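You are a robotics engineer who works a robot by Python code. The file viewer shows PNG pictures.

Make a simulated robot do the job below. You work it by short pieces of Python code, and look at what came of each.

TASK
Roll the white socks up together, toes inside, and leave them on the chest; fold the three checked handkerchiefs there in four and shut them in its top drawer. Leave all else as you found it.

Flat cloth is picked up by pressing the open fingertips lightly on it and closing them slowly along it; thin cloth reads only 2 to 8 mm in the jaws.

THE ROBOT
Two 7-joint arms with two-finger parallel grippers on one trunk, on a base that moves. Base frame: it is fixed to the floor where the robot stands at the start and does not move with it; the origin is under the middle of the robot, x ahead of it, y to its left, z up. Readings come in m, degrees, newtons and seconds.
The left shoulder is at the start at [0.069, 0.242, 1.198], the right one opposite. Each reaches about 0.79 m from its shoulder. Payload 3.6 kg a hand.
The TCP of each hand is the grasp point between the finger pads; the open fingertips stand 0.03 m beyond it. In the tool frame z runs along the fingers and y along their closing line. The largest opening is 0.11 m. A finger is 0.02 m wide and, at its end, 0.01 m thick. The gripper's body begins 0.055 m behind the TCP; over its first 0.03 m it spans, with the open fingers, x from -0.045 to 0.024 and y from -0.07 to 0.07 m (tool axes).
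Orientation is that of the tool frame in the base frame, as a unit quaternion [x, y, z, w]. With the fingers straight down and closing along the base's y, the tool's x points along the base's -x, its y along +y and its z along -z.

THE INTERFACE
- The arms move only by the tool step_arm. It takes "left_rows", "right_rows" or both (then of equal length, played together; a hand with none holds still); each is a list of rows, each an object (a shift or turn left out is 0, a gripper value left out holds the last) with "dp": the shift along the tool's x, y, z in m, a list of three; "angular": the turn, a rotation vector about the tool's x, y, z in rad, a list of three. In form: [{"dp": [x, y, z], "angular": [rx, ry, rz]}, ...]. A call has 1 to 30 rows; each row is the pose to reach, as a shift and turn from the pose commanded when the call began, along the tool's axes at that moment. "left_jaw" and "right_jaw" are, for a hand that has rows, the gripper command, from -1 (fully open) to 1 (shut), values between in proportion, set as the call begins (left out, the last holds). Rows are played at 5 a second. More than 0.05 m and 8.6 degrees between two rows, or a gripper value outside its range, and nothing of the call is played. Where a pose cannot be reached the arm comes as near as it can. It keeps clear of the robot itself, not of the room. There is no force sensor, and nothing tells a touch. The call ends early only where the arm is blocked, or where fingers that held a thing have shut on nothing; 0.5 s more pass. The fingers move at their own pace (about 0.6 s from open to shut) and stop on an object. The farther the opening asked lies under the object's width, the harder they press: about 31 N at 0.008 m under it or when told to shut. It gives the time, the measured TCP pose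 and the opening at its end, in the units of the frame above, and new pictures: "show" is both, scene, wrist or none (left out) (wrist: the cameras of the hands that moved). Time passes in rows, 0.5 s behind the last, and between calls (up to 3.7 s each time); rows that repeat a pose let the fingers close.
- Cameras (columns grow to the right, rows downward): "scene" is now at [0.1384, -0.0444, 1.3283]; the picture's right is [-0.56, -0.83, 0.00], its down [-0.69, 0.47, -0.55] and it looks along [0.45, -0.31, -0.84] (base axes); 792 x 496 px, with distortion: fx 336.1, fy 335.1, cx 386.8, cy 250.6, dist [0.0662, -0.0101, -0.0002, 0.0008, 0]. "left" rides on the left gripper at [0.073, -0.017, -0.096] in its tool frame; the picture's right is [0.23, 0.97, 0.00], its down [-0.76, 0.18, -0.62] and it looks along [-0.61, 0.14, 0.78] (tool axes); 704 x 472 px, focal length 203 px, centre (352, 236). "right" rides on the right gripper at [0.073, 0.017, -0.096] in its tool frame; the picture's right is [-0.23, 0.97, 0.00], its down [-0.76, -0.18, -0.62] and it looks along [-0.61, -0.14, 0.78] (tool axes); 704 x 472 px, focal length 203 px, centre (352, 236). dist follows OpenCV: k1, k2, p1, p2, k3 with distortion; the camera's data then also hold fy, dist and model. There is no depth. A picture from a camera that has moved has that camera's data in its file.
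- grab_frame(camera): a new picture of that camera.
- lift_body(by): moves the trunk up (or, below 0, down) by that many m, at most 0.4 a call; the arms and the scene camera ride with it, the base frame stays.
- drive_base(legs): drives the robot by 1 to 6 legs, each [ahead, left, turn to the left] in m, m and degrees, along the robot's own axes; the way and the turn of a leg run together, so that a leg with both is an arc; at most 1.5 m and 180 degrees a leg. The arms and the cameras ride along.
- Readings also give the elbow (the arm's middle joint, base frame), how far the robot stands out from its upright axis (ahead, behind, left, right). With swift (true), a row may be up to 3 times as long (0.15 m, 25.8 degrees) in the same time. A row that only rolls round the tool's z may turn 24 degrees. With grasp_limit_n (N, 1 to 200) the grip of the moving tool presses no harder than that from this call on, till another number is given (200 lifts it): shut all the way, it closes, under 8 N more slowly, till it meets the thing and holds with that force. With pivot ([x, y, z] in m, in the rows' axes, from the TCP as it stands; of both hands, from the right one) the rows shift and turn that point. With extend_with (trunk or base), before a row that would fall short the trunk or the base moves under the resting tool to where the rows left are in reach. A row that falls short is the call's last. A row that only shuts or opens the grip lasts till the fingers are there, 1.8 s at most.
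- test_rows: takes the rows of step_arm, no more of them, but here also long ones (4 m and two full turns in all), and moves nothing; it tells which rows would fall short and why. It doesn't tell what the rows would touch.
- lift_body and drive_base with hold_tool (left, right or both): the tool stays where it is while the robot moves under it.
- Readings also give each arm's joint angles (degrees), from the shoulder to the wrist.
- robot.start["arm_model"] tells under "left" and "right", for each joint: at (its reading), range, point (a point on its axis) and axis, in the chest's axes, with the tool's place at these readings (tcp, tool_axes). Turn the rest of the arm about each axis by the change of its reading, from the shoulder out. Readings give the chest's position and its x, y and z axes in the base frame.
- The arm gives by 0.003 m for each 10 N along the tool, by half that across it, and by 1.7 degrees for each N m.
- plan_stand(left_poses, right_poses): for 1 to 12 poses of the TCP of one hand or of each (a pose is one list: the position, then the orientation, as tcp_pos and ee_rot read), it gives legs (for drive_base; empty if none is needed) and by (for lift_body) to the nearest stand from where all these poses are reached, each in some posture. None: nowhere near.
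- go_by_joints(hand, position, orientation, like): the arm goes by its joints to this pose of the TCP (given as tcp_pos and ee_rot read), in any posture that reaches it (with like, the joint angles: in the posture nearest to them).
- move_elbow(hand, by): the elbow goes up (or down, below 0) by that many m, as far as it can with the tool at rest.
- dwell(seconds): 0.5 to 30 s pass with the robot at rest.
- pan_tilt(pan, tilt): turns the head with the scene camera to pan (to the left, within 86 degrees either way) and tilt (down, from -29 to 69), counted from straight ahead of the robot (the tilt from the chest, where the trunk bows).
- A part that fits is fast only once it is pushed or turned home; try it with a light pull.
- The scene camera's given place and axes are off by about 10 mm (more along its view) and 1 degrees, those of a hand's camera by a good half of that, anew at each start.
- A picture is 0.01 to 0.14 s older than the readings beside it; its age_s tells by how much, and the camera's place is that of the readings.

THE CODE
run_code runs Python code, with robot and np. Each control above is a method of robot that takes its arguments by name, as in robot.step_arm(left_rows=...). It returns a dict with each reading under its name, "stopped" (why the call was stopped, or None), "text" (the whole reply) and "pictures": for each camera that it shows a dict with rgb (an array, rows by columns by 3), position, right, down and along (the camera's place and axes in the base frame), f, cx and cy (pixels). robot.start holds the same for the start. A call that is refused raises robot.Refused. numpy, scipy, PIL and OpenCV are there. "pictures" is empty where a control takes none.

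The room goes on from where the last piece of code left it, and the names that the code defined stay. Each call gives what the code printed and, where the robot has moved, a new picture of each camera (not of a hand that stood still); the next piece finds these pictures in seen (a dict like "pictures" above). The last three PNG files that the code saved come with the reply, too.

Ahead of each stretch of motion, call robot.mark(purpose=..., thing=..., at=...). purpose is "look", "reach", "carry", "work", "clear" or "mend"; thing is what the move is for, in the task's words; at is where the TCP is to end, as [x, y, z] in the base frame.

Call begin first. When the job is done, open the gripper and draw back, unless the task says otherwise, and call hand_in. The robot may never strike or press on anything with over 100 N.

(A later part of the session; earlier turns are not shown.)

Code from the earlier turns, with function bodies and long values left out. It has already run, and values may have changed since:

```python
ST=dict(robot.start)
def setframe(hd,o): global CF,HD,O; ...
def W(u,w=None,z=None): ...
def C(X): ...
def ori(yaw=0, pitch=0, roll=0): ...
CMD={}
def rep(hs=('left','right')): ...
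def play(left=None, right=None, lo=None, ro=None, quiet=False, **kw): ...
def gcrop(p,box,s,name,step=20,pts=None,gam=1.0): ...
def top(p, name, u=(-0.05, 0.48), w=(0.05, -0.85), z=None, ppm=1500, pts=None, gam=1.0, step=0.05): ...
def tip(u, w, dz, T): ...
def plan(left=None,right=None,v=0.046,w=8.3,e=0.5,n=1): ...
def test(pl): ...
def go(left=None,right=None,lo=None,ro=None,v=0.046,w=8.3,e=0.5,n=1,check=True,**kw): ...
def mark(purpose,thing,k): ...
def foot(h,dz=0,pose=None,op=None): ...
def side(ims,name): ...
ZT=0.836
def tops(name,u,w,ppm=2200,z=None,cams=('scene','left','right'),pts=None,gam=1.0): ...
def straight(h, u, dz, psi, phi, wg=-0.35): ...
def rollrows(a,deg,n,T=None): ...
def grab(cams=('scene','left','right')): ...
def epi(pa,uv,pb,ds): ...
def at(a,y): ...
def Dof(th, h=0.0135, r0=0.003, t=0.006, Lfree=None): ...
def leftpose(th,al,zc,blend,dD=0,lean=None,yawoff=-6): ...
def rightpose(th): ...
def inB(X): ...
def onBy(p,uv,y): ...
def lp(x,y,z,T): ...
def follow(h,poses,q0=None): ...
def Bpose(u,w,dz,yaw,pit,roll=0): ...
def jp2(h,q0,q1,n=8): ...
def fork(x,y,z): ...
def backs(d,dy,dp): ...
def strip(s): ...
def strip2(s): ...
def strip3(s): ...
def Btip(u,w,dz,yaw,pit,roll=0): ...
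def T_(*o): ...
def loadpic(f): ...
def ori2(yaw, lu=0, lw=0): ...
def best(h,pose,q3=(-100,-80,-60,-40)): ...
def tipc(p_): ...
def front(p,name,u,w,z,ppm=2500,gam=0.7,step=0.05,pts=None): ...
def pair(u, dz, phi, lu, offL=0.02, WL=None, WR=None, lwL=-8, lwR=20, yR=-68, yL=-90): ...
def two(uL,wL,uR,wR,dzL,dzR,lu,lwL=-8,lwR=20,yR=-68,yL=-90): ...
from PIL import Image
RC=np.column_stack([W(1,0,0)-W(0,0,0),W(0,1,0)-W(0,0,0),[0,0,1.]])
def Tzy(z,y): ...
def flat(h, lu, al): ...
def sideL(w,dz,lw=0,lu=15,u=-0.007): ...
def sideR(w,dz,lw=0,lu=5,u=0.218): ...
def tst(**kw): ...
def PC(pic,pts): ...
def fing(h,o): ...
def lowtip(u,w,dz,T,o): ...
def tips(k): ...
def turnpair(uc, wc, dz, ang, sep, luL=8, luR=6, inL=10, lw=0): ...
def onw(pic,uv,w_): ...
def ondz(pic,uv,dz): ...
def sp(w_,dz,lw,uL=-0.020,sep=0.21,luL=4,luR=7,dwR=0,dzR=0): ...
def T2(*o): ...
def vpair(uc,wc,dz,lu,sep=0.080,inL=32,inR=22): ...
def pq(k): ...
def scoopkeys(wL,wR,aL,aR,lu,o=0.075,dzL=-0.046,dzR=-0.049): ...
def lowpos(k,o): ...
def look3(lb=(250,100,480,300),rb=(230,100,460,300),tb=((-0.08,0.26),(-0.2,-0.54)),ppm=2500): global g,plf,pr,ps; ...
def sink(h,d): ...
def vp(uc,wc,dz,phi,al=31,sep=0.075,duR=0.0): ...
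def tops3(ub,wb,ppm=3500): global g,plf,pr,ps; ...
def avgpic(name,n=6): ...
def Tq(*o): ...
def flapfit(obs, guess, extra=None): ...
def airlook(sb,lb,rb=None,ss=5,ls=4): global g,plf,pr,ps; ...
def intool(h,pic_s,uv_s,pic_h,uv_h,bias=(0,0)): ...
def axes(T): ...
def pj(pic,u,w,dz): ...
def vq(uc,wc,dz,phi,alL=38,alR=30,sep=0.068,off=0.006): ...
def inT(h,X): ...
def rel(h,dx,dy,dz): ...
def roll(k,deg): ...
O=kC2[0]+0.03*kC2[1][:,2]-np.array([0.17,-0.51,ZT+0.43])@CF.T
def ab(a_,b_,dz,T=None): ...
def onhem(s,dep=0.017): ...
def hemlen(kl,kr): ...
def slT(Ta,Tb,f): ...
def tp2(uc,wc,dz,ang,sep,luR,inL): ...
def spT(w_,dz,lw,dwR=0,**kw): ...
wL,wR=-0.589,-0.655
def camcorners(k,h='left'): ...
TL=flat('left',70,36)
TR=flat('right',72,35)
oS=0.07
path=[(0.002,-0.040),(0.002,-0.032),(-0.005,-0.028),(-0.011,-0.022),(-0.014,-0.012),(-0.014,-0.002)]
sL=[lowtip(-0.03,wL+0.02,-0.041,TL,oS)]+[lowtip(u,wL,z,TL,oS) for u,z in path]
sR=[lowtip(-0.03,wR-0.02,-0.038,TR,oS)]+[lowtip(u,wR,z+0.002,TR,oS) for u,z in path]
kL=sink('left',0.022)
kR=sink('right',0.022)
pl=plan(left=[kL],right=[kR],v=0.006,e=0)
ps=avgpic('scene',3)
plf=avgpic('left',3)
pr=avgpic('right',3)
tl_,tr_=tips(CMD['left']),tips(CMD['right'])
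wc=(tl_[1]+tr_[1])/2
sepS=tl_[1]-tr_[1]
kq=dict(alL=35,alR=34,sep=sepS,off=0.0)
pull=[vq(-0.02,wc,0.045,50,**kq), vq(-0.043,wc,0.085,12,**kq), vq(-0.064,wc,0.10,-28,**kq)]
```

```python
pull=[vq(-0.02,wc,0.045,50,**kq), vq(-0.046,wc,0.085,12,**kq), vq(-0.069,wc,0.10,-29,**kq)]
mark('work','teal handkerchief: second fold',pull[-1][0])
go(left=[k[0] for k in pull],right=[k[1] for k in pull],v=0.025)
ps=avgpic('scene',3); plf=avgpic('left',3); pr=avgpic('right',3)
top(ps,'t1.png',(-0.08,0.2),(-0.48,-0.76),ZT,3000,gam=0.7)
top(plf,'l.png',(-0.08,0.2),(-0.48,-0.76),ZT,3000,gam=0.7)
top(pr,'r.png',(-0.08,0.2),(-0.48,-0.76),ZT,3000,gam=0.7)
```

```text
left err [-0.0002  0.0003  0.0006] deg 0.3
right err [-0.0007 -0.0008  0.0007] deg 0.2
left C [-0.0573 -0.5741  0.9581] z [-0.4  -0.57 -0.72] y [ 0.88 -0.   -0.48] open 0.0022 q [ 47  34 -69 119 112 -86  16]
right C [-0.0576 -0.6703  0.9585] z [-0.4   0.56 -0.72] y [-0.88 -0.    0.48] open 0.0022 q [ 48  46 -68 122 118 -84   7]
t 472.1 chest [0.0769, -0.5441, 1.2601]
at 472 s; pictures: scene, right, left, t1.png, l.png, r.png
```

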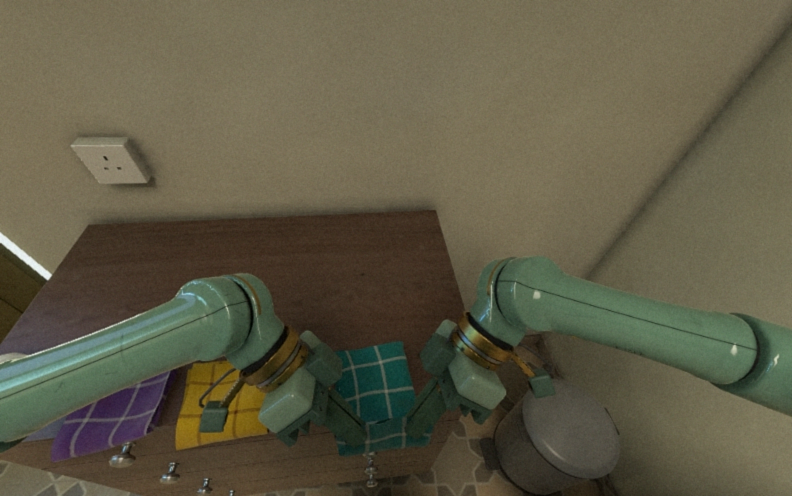

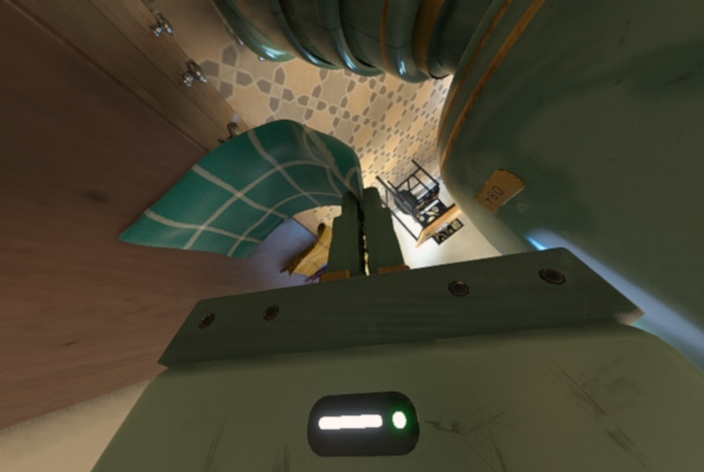

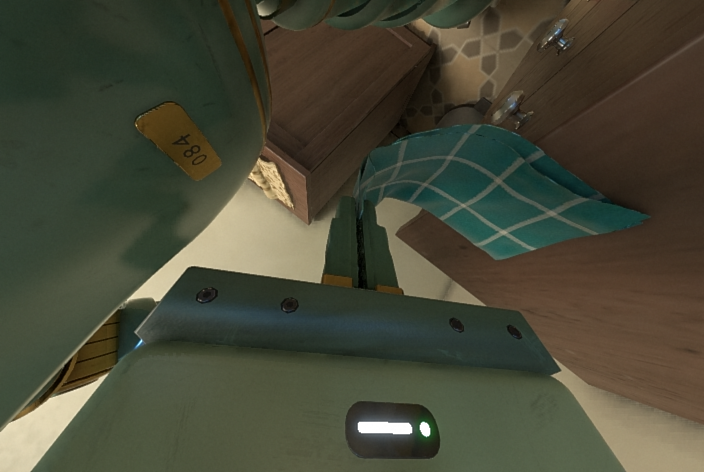

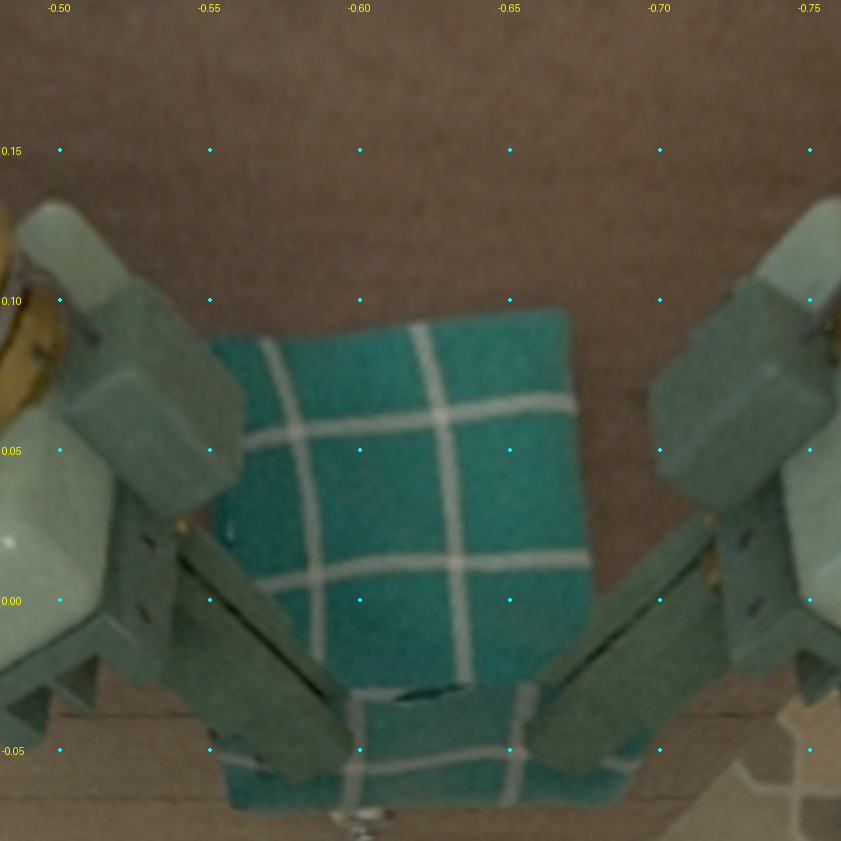

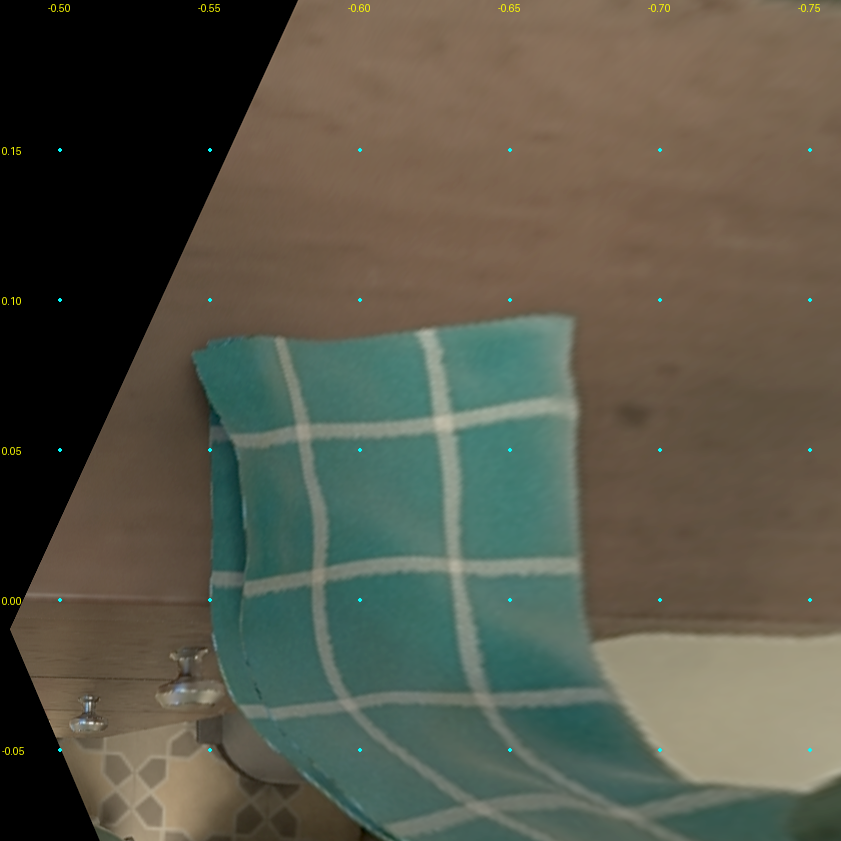

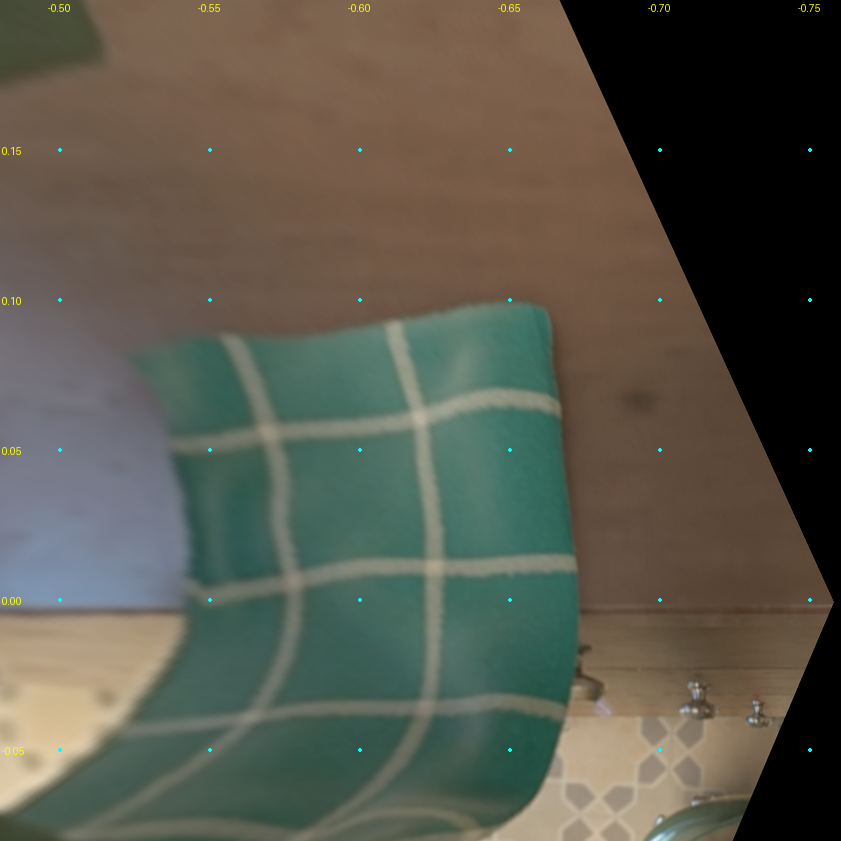

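```python
def vr(uc,wc_,dz,phi,du=0.0,**k):
    l_,r_=vq(uc,wc_,dz,phi,**{**kq,**k}); eu=RC[:,0]
    return (l_[0]-eu*du/2,l_[1]),(r_[0]+eu*du/2,r_[1])
dn2=[vr(-0.028,-0.620,0.10,-30), vr(0.018,-0.616,0.078,-32,0.002), vr(0.048,-0.613,0.052,-35,0.003), vr(0.063,-0.611,0.033,-36,0.004)]
print(tst(left=[k[0] for k in dn2],right=[k[1] for k in dn2],v=0.018))
mark('work','teal handkerchief: second fold',dn2[-1][0])
go(left=[k[0] for k in dn2],right=[k[1] for k in dn2],v=0.018)
ps=avgpic('scene',3); plf=avgpic('left',3); pr=avgpic('right',3)
top(ps,'t1.png',(-0.08,0.2),(-0.48,-0.76),ZT+0.01,3000,gam=0.7)
gcrop(plf,(260,60,520,300),4,'l.png',gam=0.6); gcrop(pr,(200,60,460,300),4,'r.png',gam=0.6)
```

```text
every row is in reach
left err [0.0003 0.     0.    ] deg 0.2
right err [-0.0002  0.      0.0001] deg 0.2
left C [ 0.0758 -0.5632  0.8889] z [-0.48 -0.58 -0.66] y [ 0.81 -0.   -0.59] open 0.0022 q [ 53  21 -66  74 129 -97  -9]
right C [ 0.0794 -0.6583  0.8892] z [-0.49  0.56 -0.67] y [-0.81 -0.    0.59] open 0.0022 q [ 55  26 -69  75 134 -98 -12]
t 475.1 chest [0.0772, -0.5441, 1.2601]
at 475 s; pictures: scene, right, left, t1.png, l.png, r.png
```

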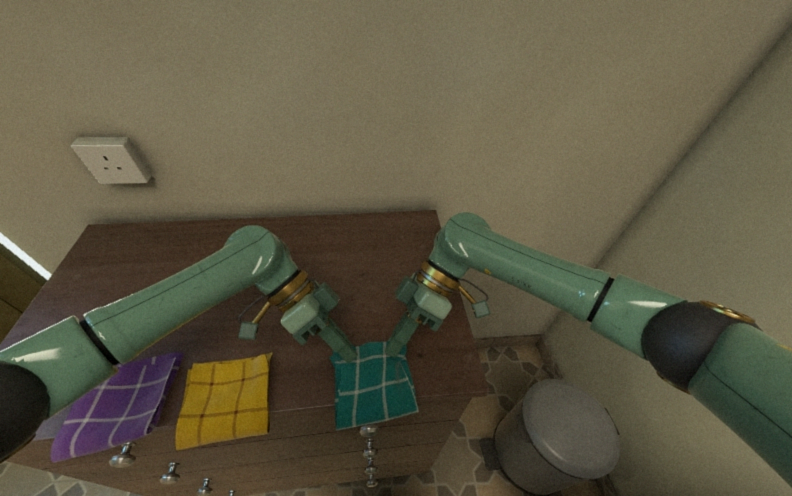

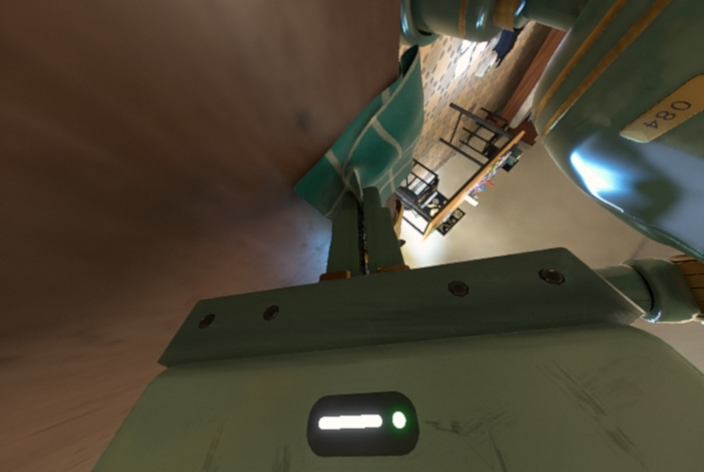

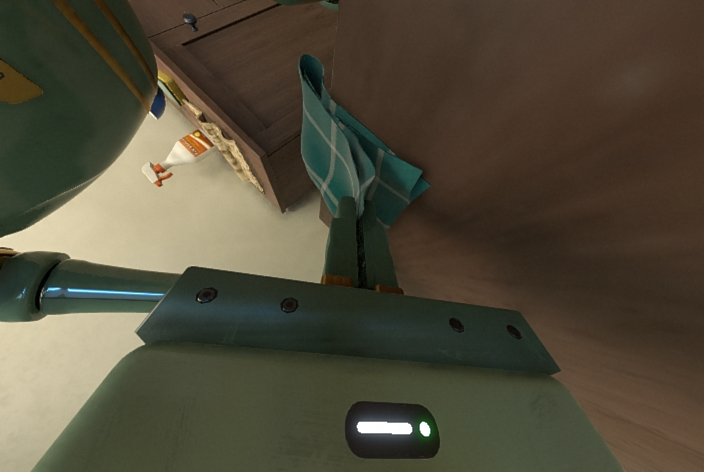

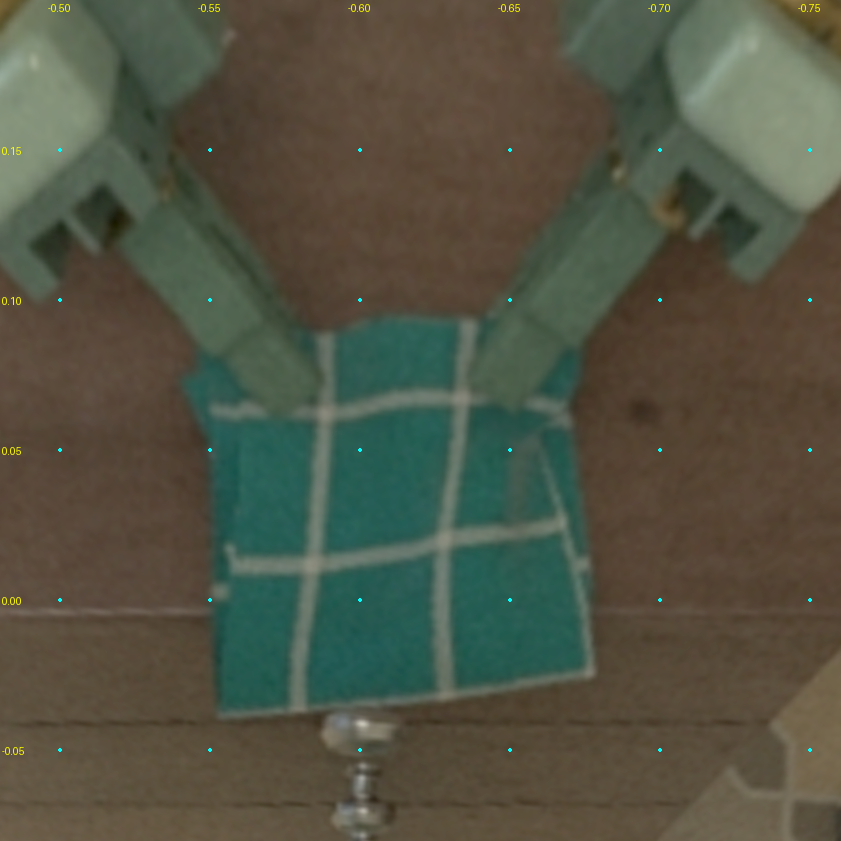

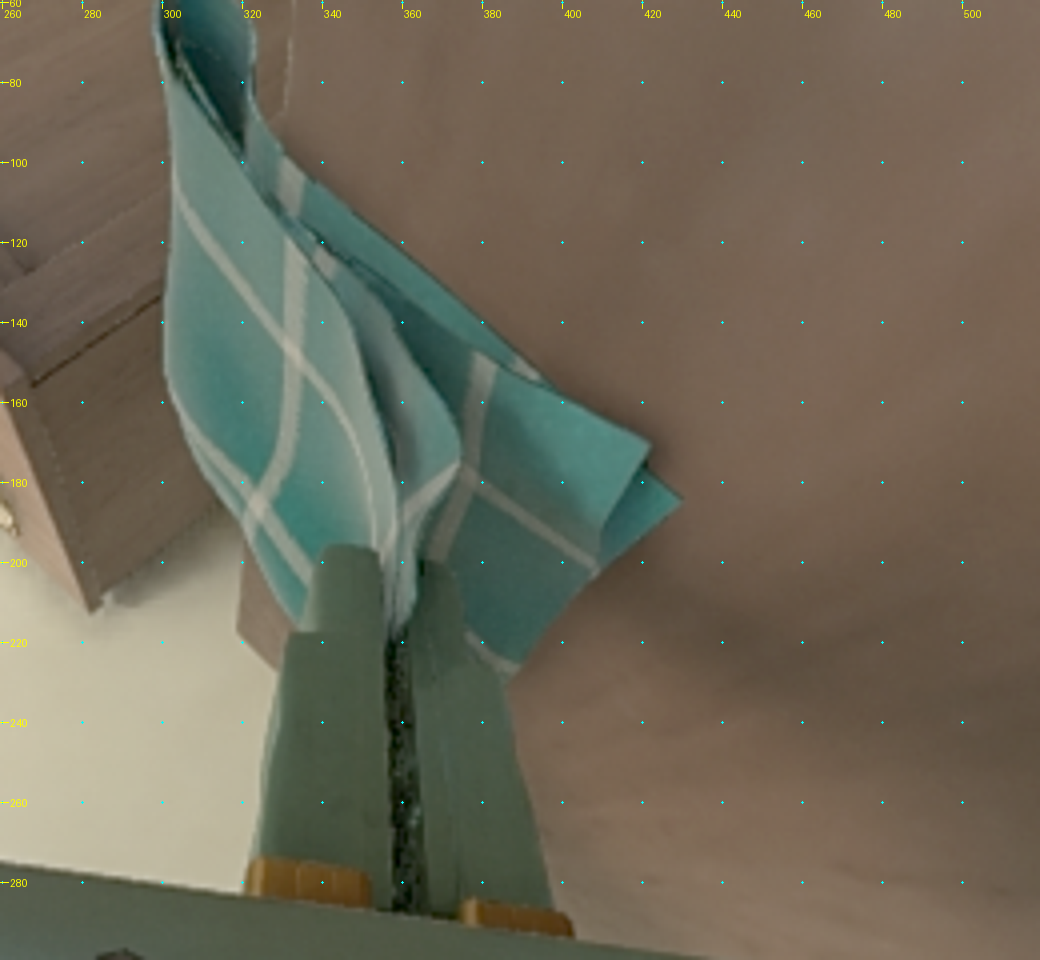

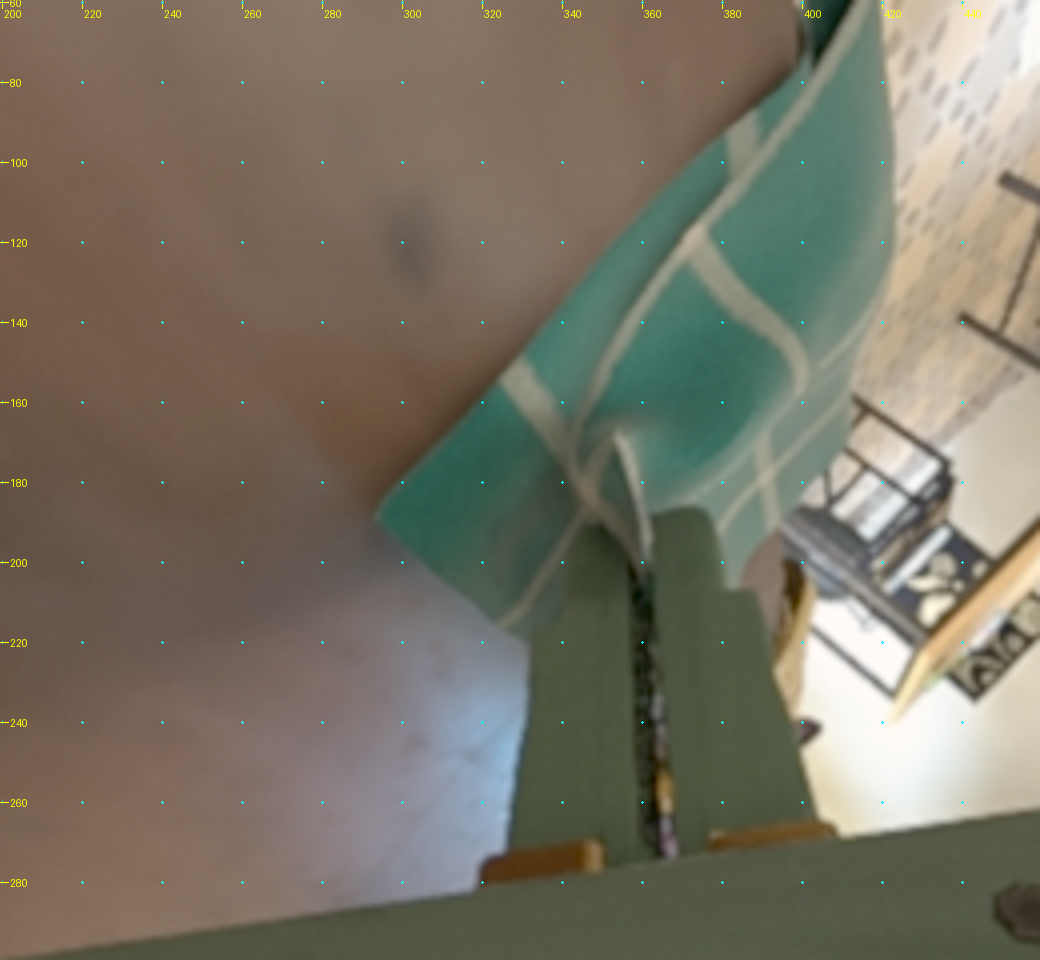

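```python
k1=vr(0.062,-0.609,0.031,-36,0.004); k2=vr(0.092,-0.609,0.037,-36,0.004); k3=vr(0.115,-0.609,0.09,-22,0,sep=0.10,alL=32,alR=31)
print(tst(left=[k1[0],k2[0],k3[0]],right=[k1[1],k2[1],k3[1]],v=0.018))
mark('clear','teal handkerchief',k3[0])
pl=plan(left=[k1[0],k2[0],k3[0]],right=[k1[1],k2[1],k3[1]],v=0.018)
play([k1[0]]*2+pl['left'][1:],[k1[1]]*2+pl['right'][1:],lo=0.02,ro=0.02)
ps=avgpic('scene',5); plf=avgpic('left',3); pr=avgpic('right',3)
top(ps,'t1.png',(-0.1,0.16),(-0.12,-0.74),ZT+0.008,2000,gam=0.8)
gcrop(plf,(220,0,480,240),4,'l.png',gam=0.6); gcrop(pr,(260,0,520,240),4,'r.png',gam=0.6)
```

```text
every row is in reach
left err [-0.0004 -0.0003  0.0001] deg 0.3
right err [-0.0006 -0.001   0.0004] deg 0.3
left C [ 0.1241 -0.5434  0.9497] z [-0.32 -0.53 -0.79] y [ 0.93  0.01 -0.38] open 0.0203 q [ 60  25 -65  81 124 -98  -7]
right C [ 0.124  -0.6755  0.9502] z [-0.32  0.52 -0.79] y [-0.93  0.    0.37] open 0.0203 q [ 62  30 -67  83 128 -98 -10]
t 477.4 chest [0.0771, -0.5442, 1.2601]
at 477 s; pictures: scene, right, left, t1.png, l.png, r.png
```

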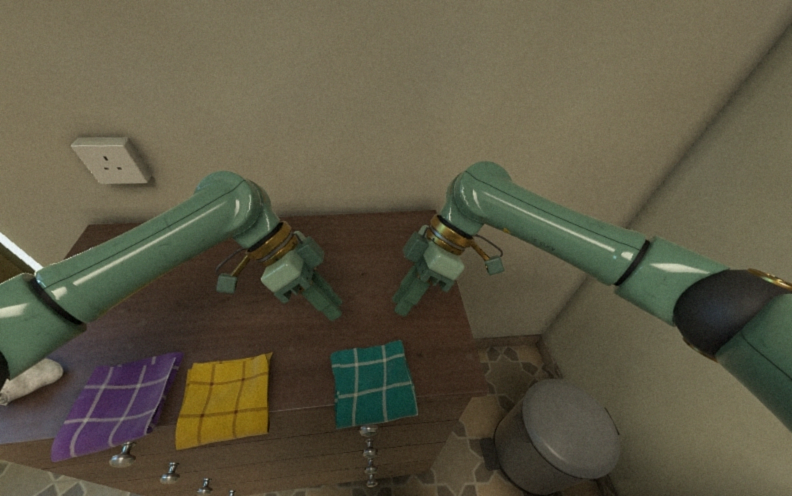

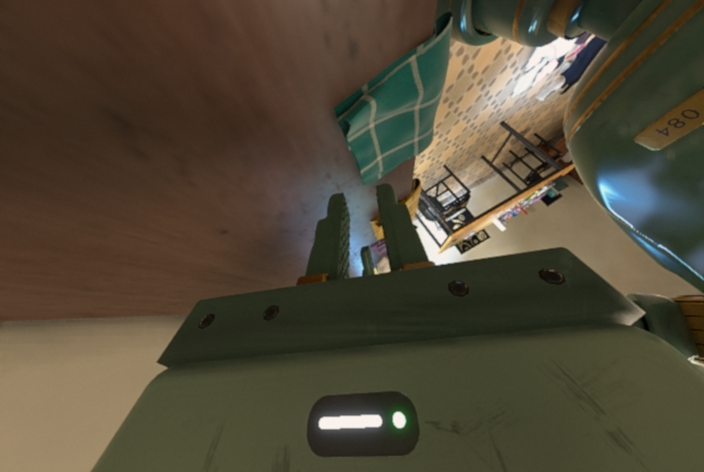

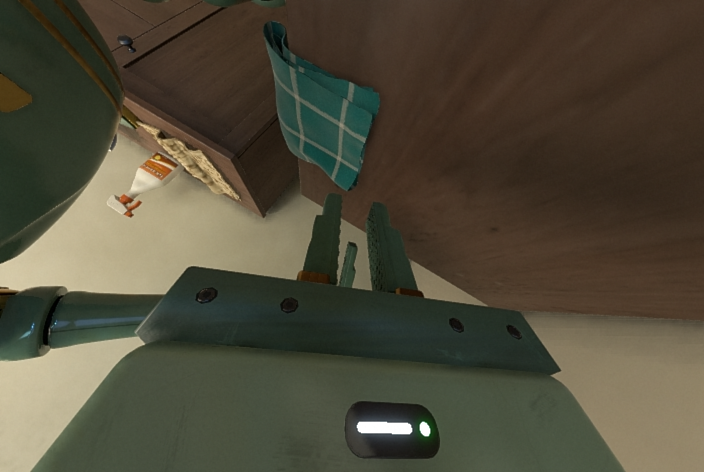

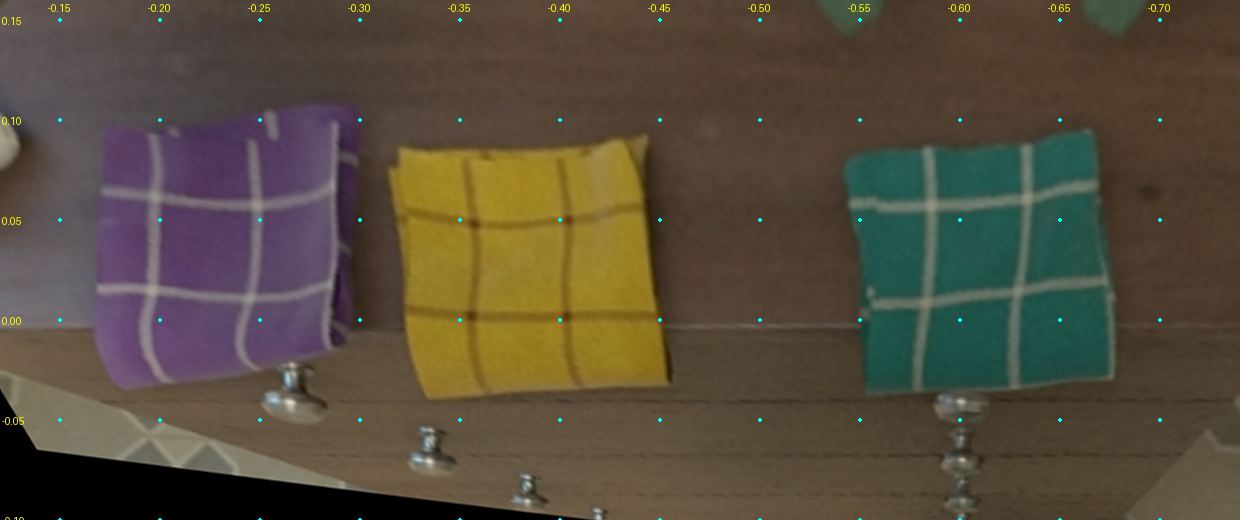

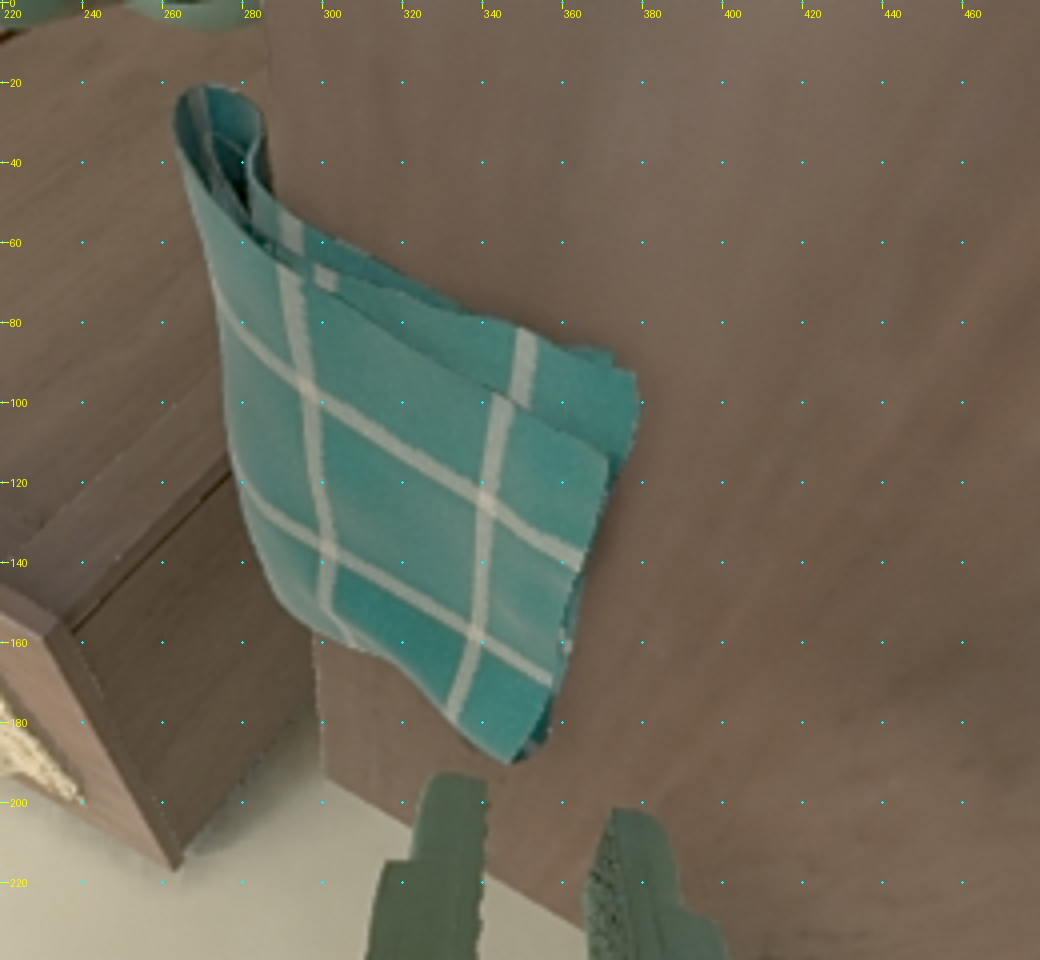

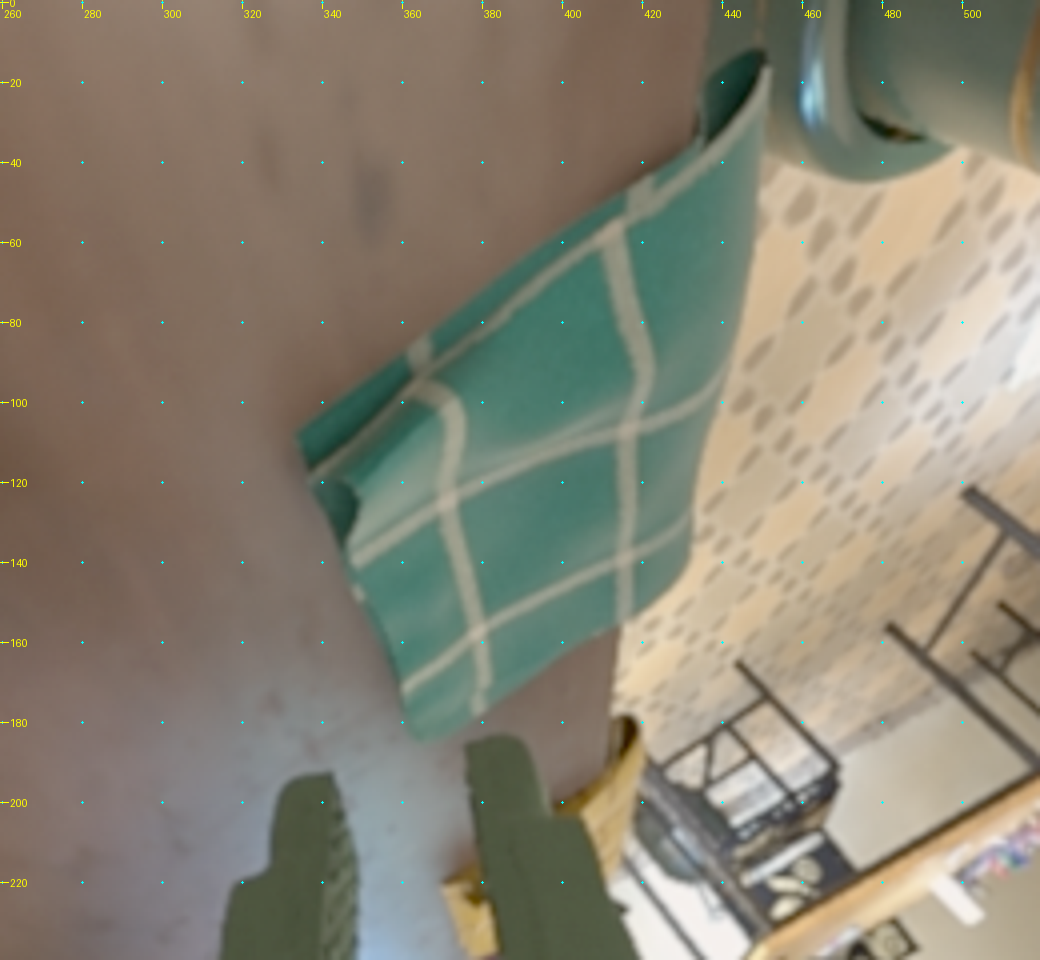

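```python
print(O, RC, CF if 'CF' in globals() else None)
rep()
```

```text
[ 0.5138 -0.0491  0.    ] [[ 0.9664  0.257   0.    ]
 [-0.257   0.9664  0.    ]
 [ 0.      0.      1.    ]] [[ 0.9664  0.257   0.    ]
 [-0.257   0.9664 -0.    ]
 [-0.      0.      1.    ]]
left C [ 0.1241 -0.5434  0.9497] z [-0.32 -0.53 -0.79] y [ 0.93  0.01 -0.38] open 0.0203 q [ 60  25 -65  81 124 -98  -7]
right C [ 0.124  -0.6755  0.9502] z [-0.32  0.52 -0.79] y [-0.93  0.    0.37] open 0.0203 q [ 62  30 -67  83 128 -98 -10]
t 477.4 chest [0.0771, -0.5442, 1.2601]
at 477 s; pictures: none, as the robot has not moved
```

```python
ps=avgpic('scene',4); pl_=avgpic('left',4); pr_=avgpic('right',4)
Image.fromarray(ps['rgb']).resize((1584,992),Image.BICUBIC).save('s.png')
Image.fromarray(pl_['rgb']).resize((1056,708),Image.BICUBIC).save('l.png')
Image.fromarray(pr_['rgb']).resize((1056,708),Image.BICUBIC).save('r.png')
print(C(ps['position']),C(pl_['position']),C(pr_['position']))
print(ST.keys())
print({k:ST[k] for k in ST if 'stand' in k or 'elbow' in k or 'robot' in k or 'chest' in k})
```

```text
[-0.1815 -0.6025  1.3979] [ 0.1231 -0.4306  0.9936] [ 0.1324 -0.7824  0.9947]
dict_keys(['stopped', 'text', 'clock', 'left_tcp_pos', 'left_ee_rot', 'left_opening', 'left_joint angles', 'left_elbow', 'right_tcp_pos', 'right_ee_rot', 'right_opening', 'right_joint angles', 'right_elbow', 'trunk travel left (down, up)', 'robot x, y, heading', 'stands out', 'chest position', 'chest axes', 'head pan, tilt', 'pictures', 'arm_model', 'right hand out of reach, approached as far as the arm can', "right joints allow a turn about the tool's z of", "left joints allow a turn about the tool's z of", 'stopped in row 7 (left hand)', 'stopped in row 4 (right hand)'])
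{'left_elbow': [0.4262, -0.2771, 1.1], 'right_elbow': [0.234, -0.974, 1.1121], 'robot x, y, heading': [0.0459, -0.5366, -14.5], 'stands out': [0.57, 0.31, 0.42, 0.45], 'chest position': [0.0771, -0.5442, 1.2601], 'chest axes': [[0.9622, -0.2569, -0.0904], [0.258, 0.9662, 0.0001], [0.0873, -0.0234, 0.9959]]}
at 477 s; pictures: s.png, l.png, r.png
```

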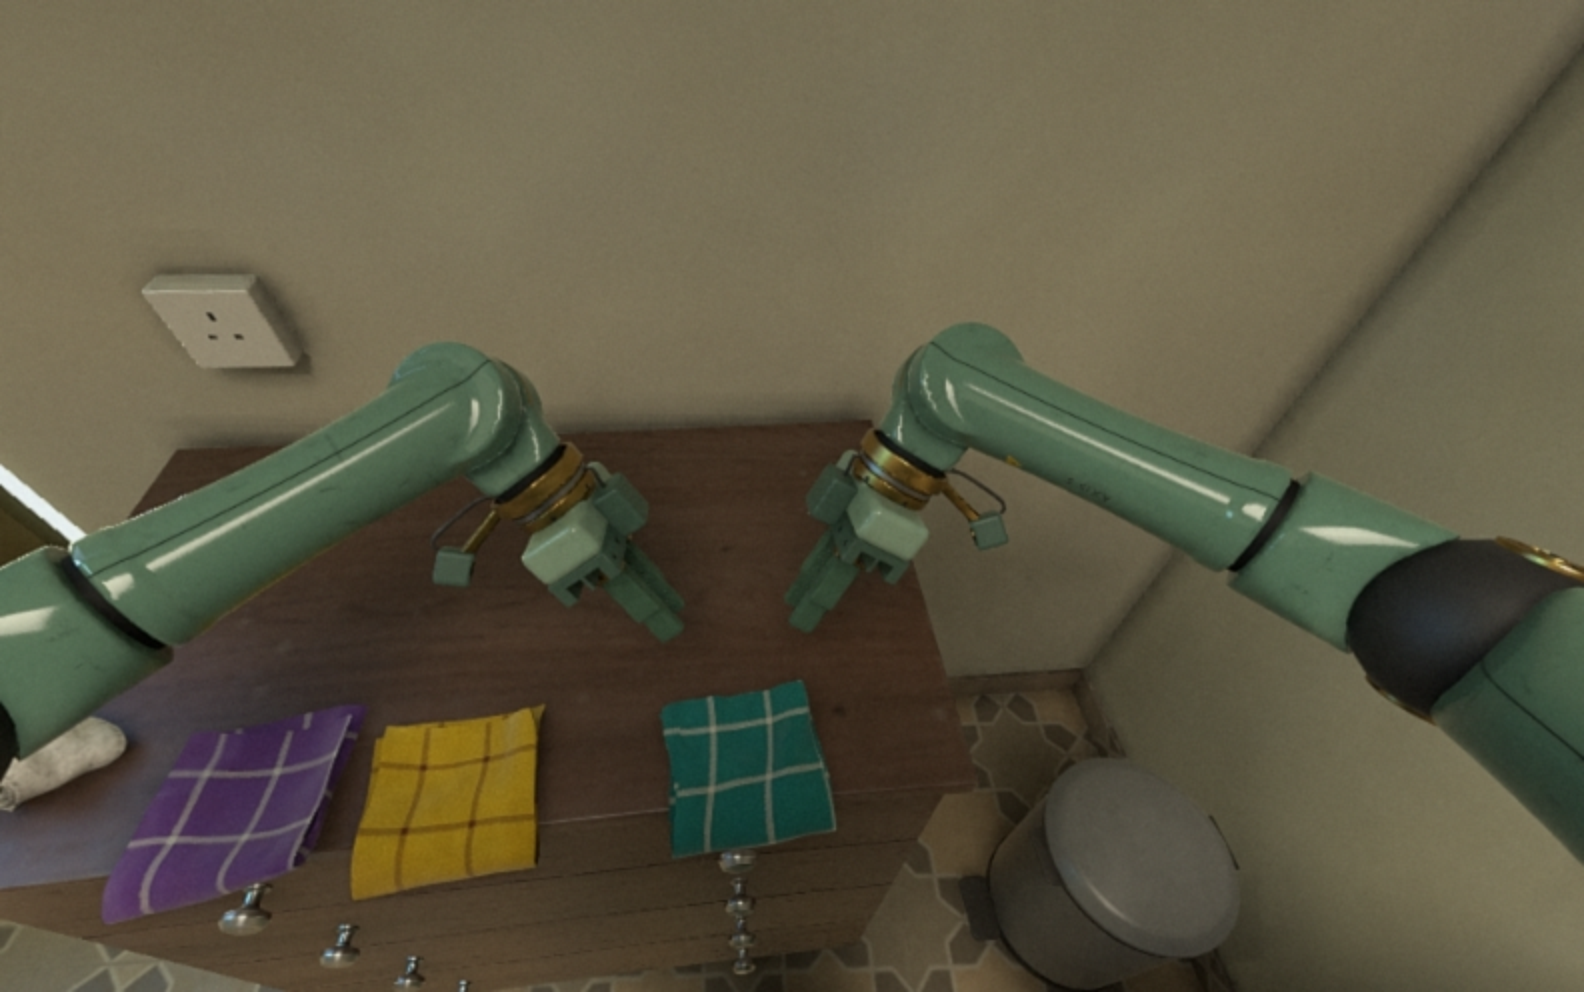

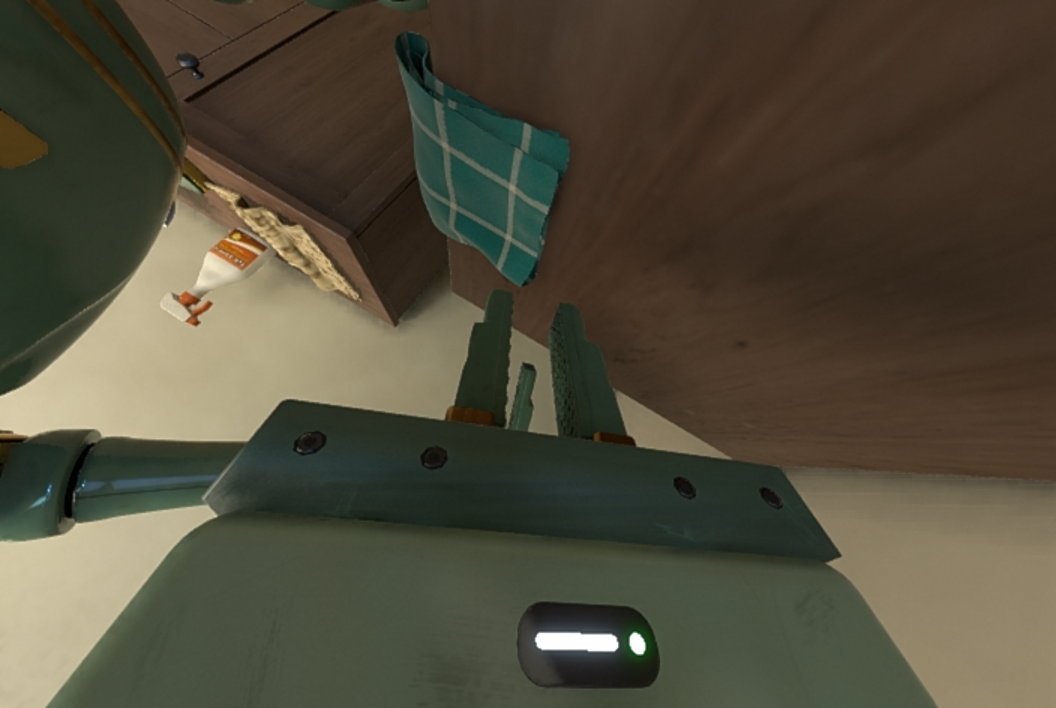

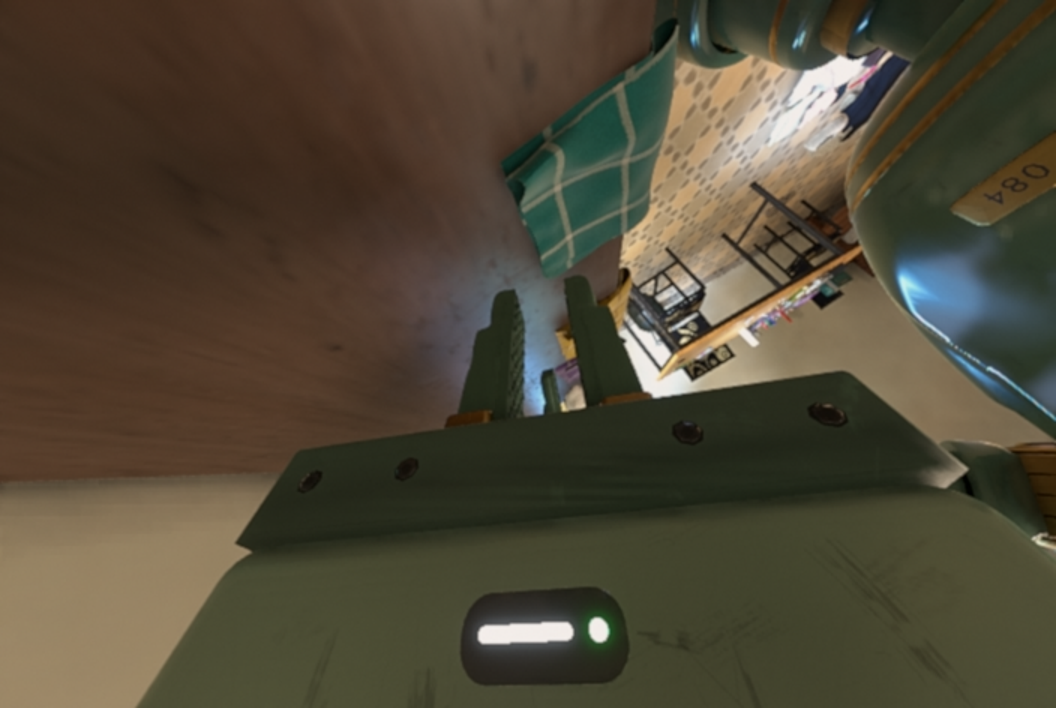

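```python
gcrop(ps,(90,410,230,496),8,'k1.png',step=10,gam=0.7)
gcrop(ps,(320,400,430,496),8,'k2.png',step=10,gam=0.7)
x,y,t=ST['robot x, y, heading']; B0=C([x,y,0]); print(B0, ST['trunk travel left (down, up)'])
def shf(ks,ub,wb,dzb=0):
    x,y,t=ST['robot x, y, heading']; d=W(ub,wb,0)-np.array([x,y,0]); d[2]=dzb
    return [(p-d,T) for p,T in ks]
def tcp(u,w,dz,T): return (W(u,w,ZT+dz),T)
for ub in (-0.48,-0.52,-0.56):
  for pit,al in ((70,0),(70,15),(60,15),(60,30)):
    out=[]
    for h,wk,s in (('left',-0.199,-1),('right',-0.598,1)):
        T=ori(s*al,pit)
        ks=[tcp(-0.12,wk,-0.05,T),tcp(-0.08,wk,-0.10,T),tcp(-0.02,wk,-0.106,T),tcp(-0.15,wk,-0.106,T),tcp(-0.29,wk,-0.106,T),tcp(-0.33,wk,-0.09,T)]
        out.append(tst(**{h:shf(ks,ub,-0.40)},v=0.05,w=10)[:200])
    print(ub,pit,al,out)
```

```text
[-0.3269 -0.5914  0.    ] [-0.373, 0.39]
-0.48 70 0 ['every row is in reach', 'every row is in reach']
-0.48 70 15 ['every row is in reach', 'every row is in reach']
-0.48 60 15 ['every row is in reach', 'every row is in reach']
-0.48 60 30 ['every row is in reach', 'every row is in reach']
-0.52 70 0 ['every row is in reach', 'every row is in reach']
-0.52 70 15 ['every row is in reach', 'every row is in reach']
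-0.52 60 15 ['every row is in reach', 'every row is in reach']
-0.52 60 30 ['every row is in reach', 'every row is in reach']
-0.56 70 0 ['every row is in reach', 'every row is in reach']
-0.56 70 15 ['every row is in reach', 'every row is in reach']
-0.56 60 15 ['every row is in reach', 'every row is in reach']
-0.56 60 30 ['every row is in reach', 'every row is in reach']
at 477 s; pictures: scene, k1.png, k2.png
```

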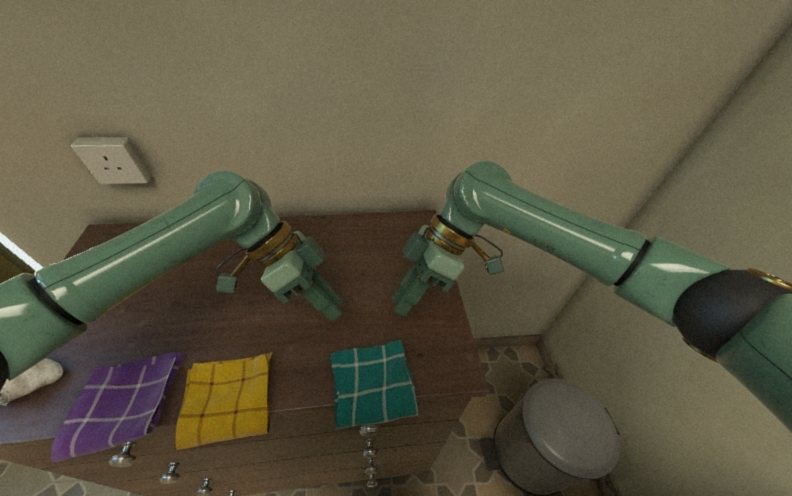

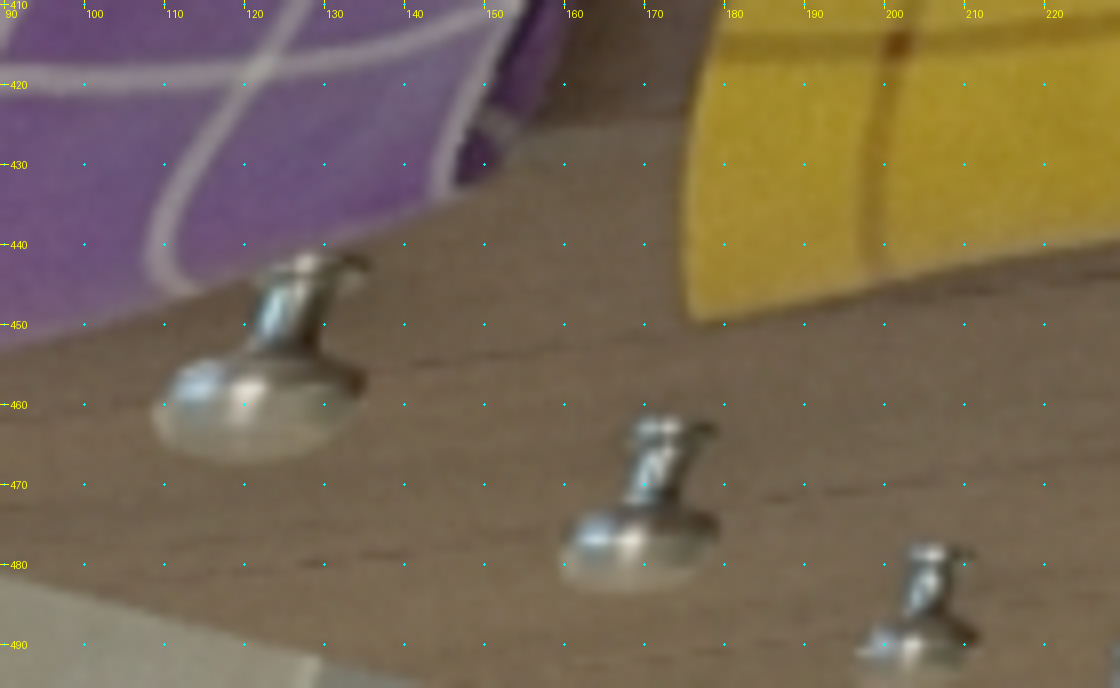

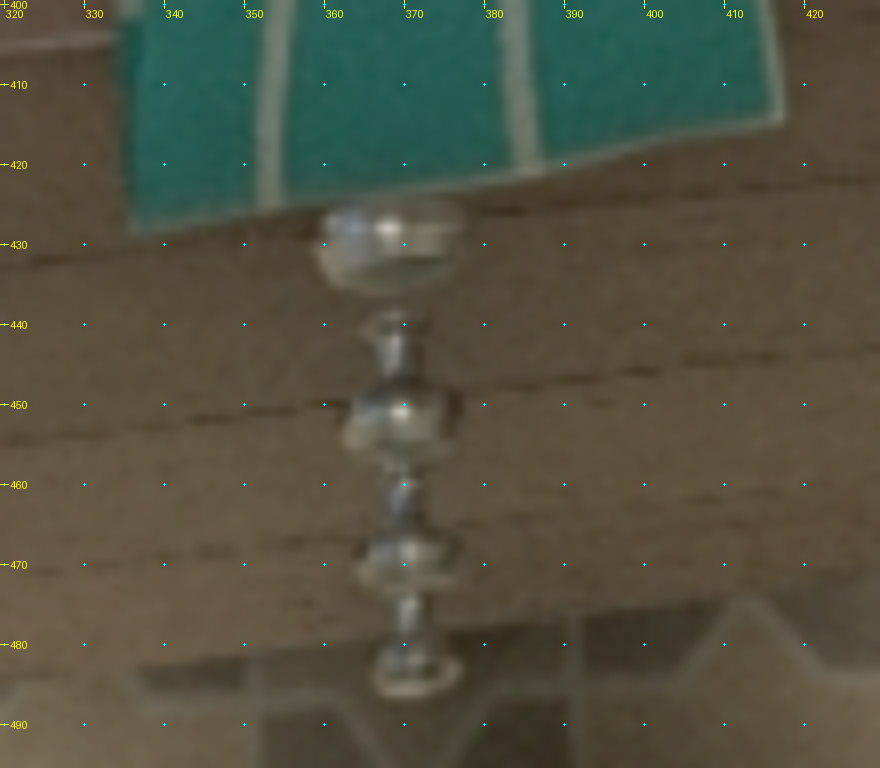

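```python
for ub in (-0.46,-0.50,-0.54):
    out=[]
    for h,wc,wt,s,al in (('left',-0.232,-0.20,-1,0),('left',-0.386,-0.33,-1,10),('right',-0.612,-0.60,1,0),('right',-0.386,-0.46,1,10)):
        F=flat(h,70,al)
        ks=[lowtip(-0.10,wc,0.0,F,0.07),lowtip(-0.047,wc,-0.04,F,0.07),lowtip(0.002,wc,-0.04,F,0.07),lowtip(-0.014,wc,-0.002,F,0.07),tip(-0.06,wc,0.08,flat(h,45,al+10)),tip(-0.11,wt+s*0.13,0.02,ori2(0,5,s*5)),tip(-0.11,wt+s*0.10,-0.07,ori2(0,5,s*10)),tip(-0.11,wt,-0.15,ori2(0,0,s*35)),tip(-0.11,wt-s*0.03,-0.14,ori2(0,0,s*33)),tip(-0.11,wt-s*0.03,0.0,ori2(0,0,s*25))]
        out.append(tst(**{h:shf(ks,ub,-0.40)},v=0.05,w=10)[:300])
    print(ub); [print('  ',o) for o in out]
```

```text
-0.46
   every row is in reach
   every row is in reach
   every row is in reach
   right hand would fall short: row 9 (row 9: the arm would meet the robot's body; short by 0.014 m and 12.0 degrees; another posture of the arm reaches the last pose; with extend_with the robot looks for a place from which the rows are in reach)
-0.5
   every row is in reach
   every row is in reach
   every row is in reach
   every row is in reach
-0.54
   every row is in reach
   every row is in reach
   every row is in reach
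   right hand would fall short: row 21, 22, 23, 24, 25, 26, 27, 28, 29 (row 21: the arm would meet the other arm; short by 0.009 m and 10.0 degrees; another posture of the arm reaches the last pose; with extend_with the robot looks for a place from which the rows are in reach)
at 477 s; pictures: scene
```

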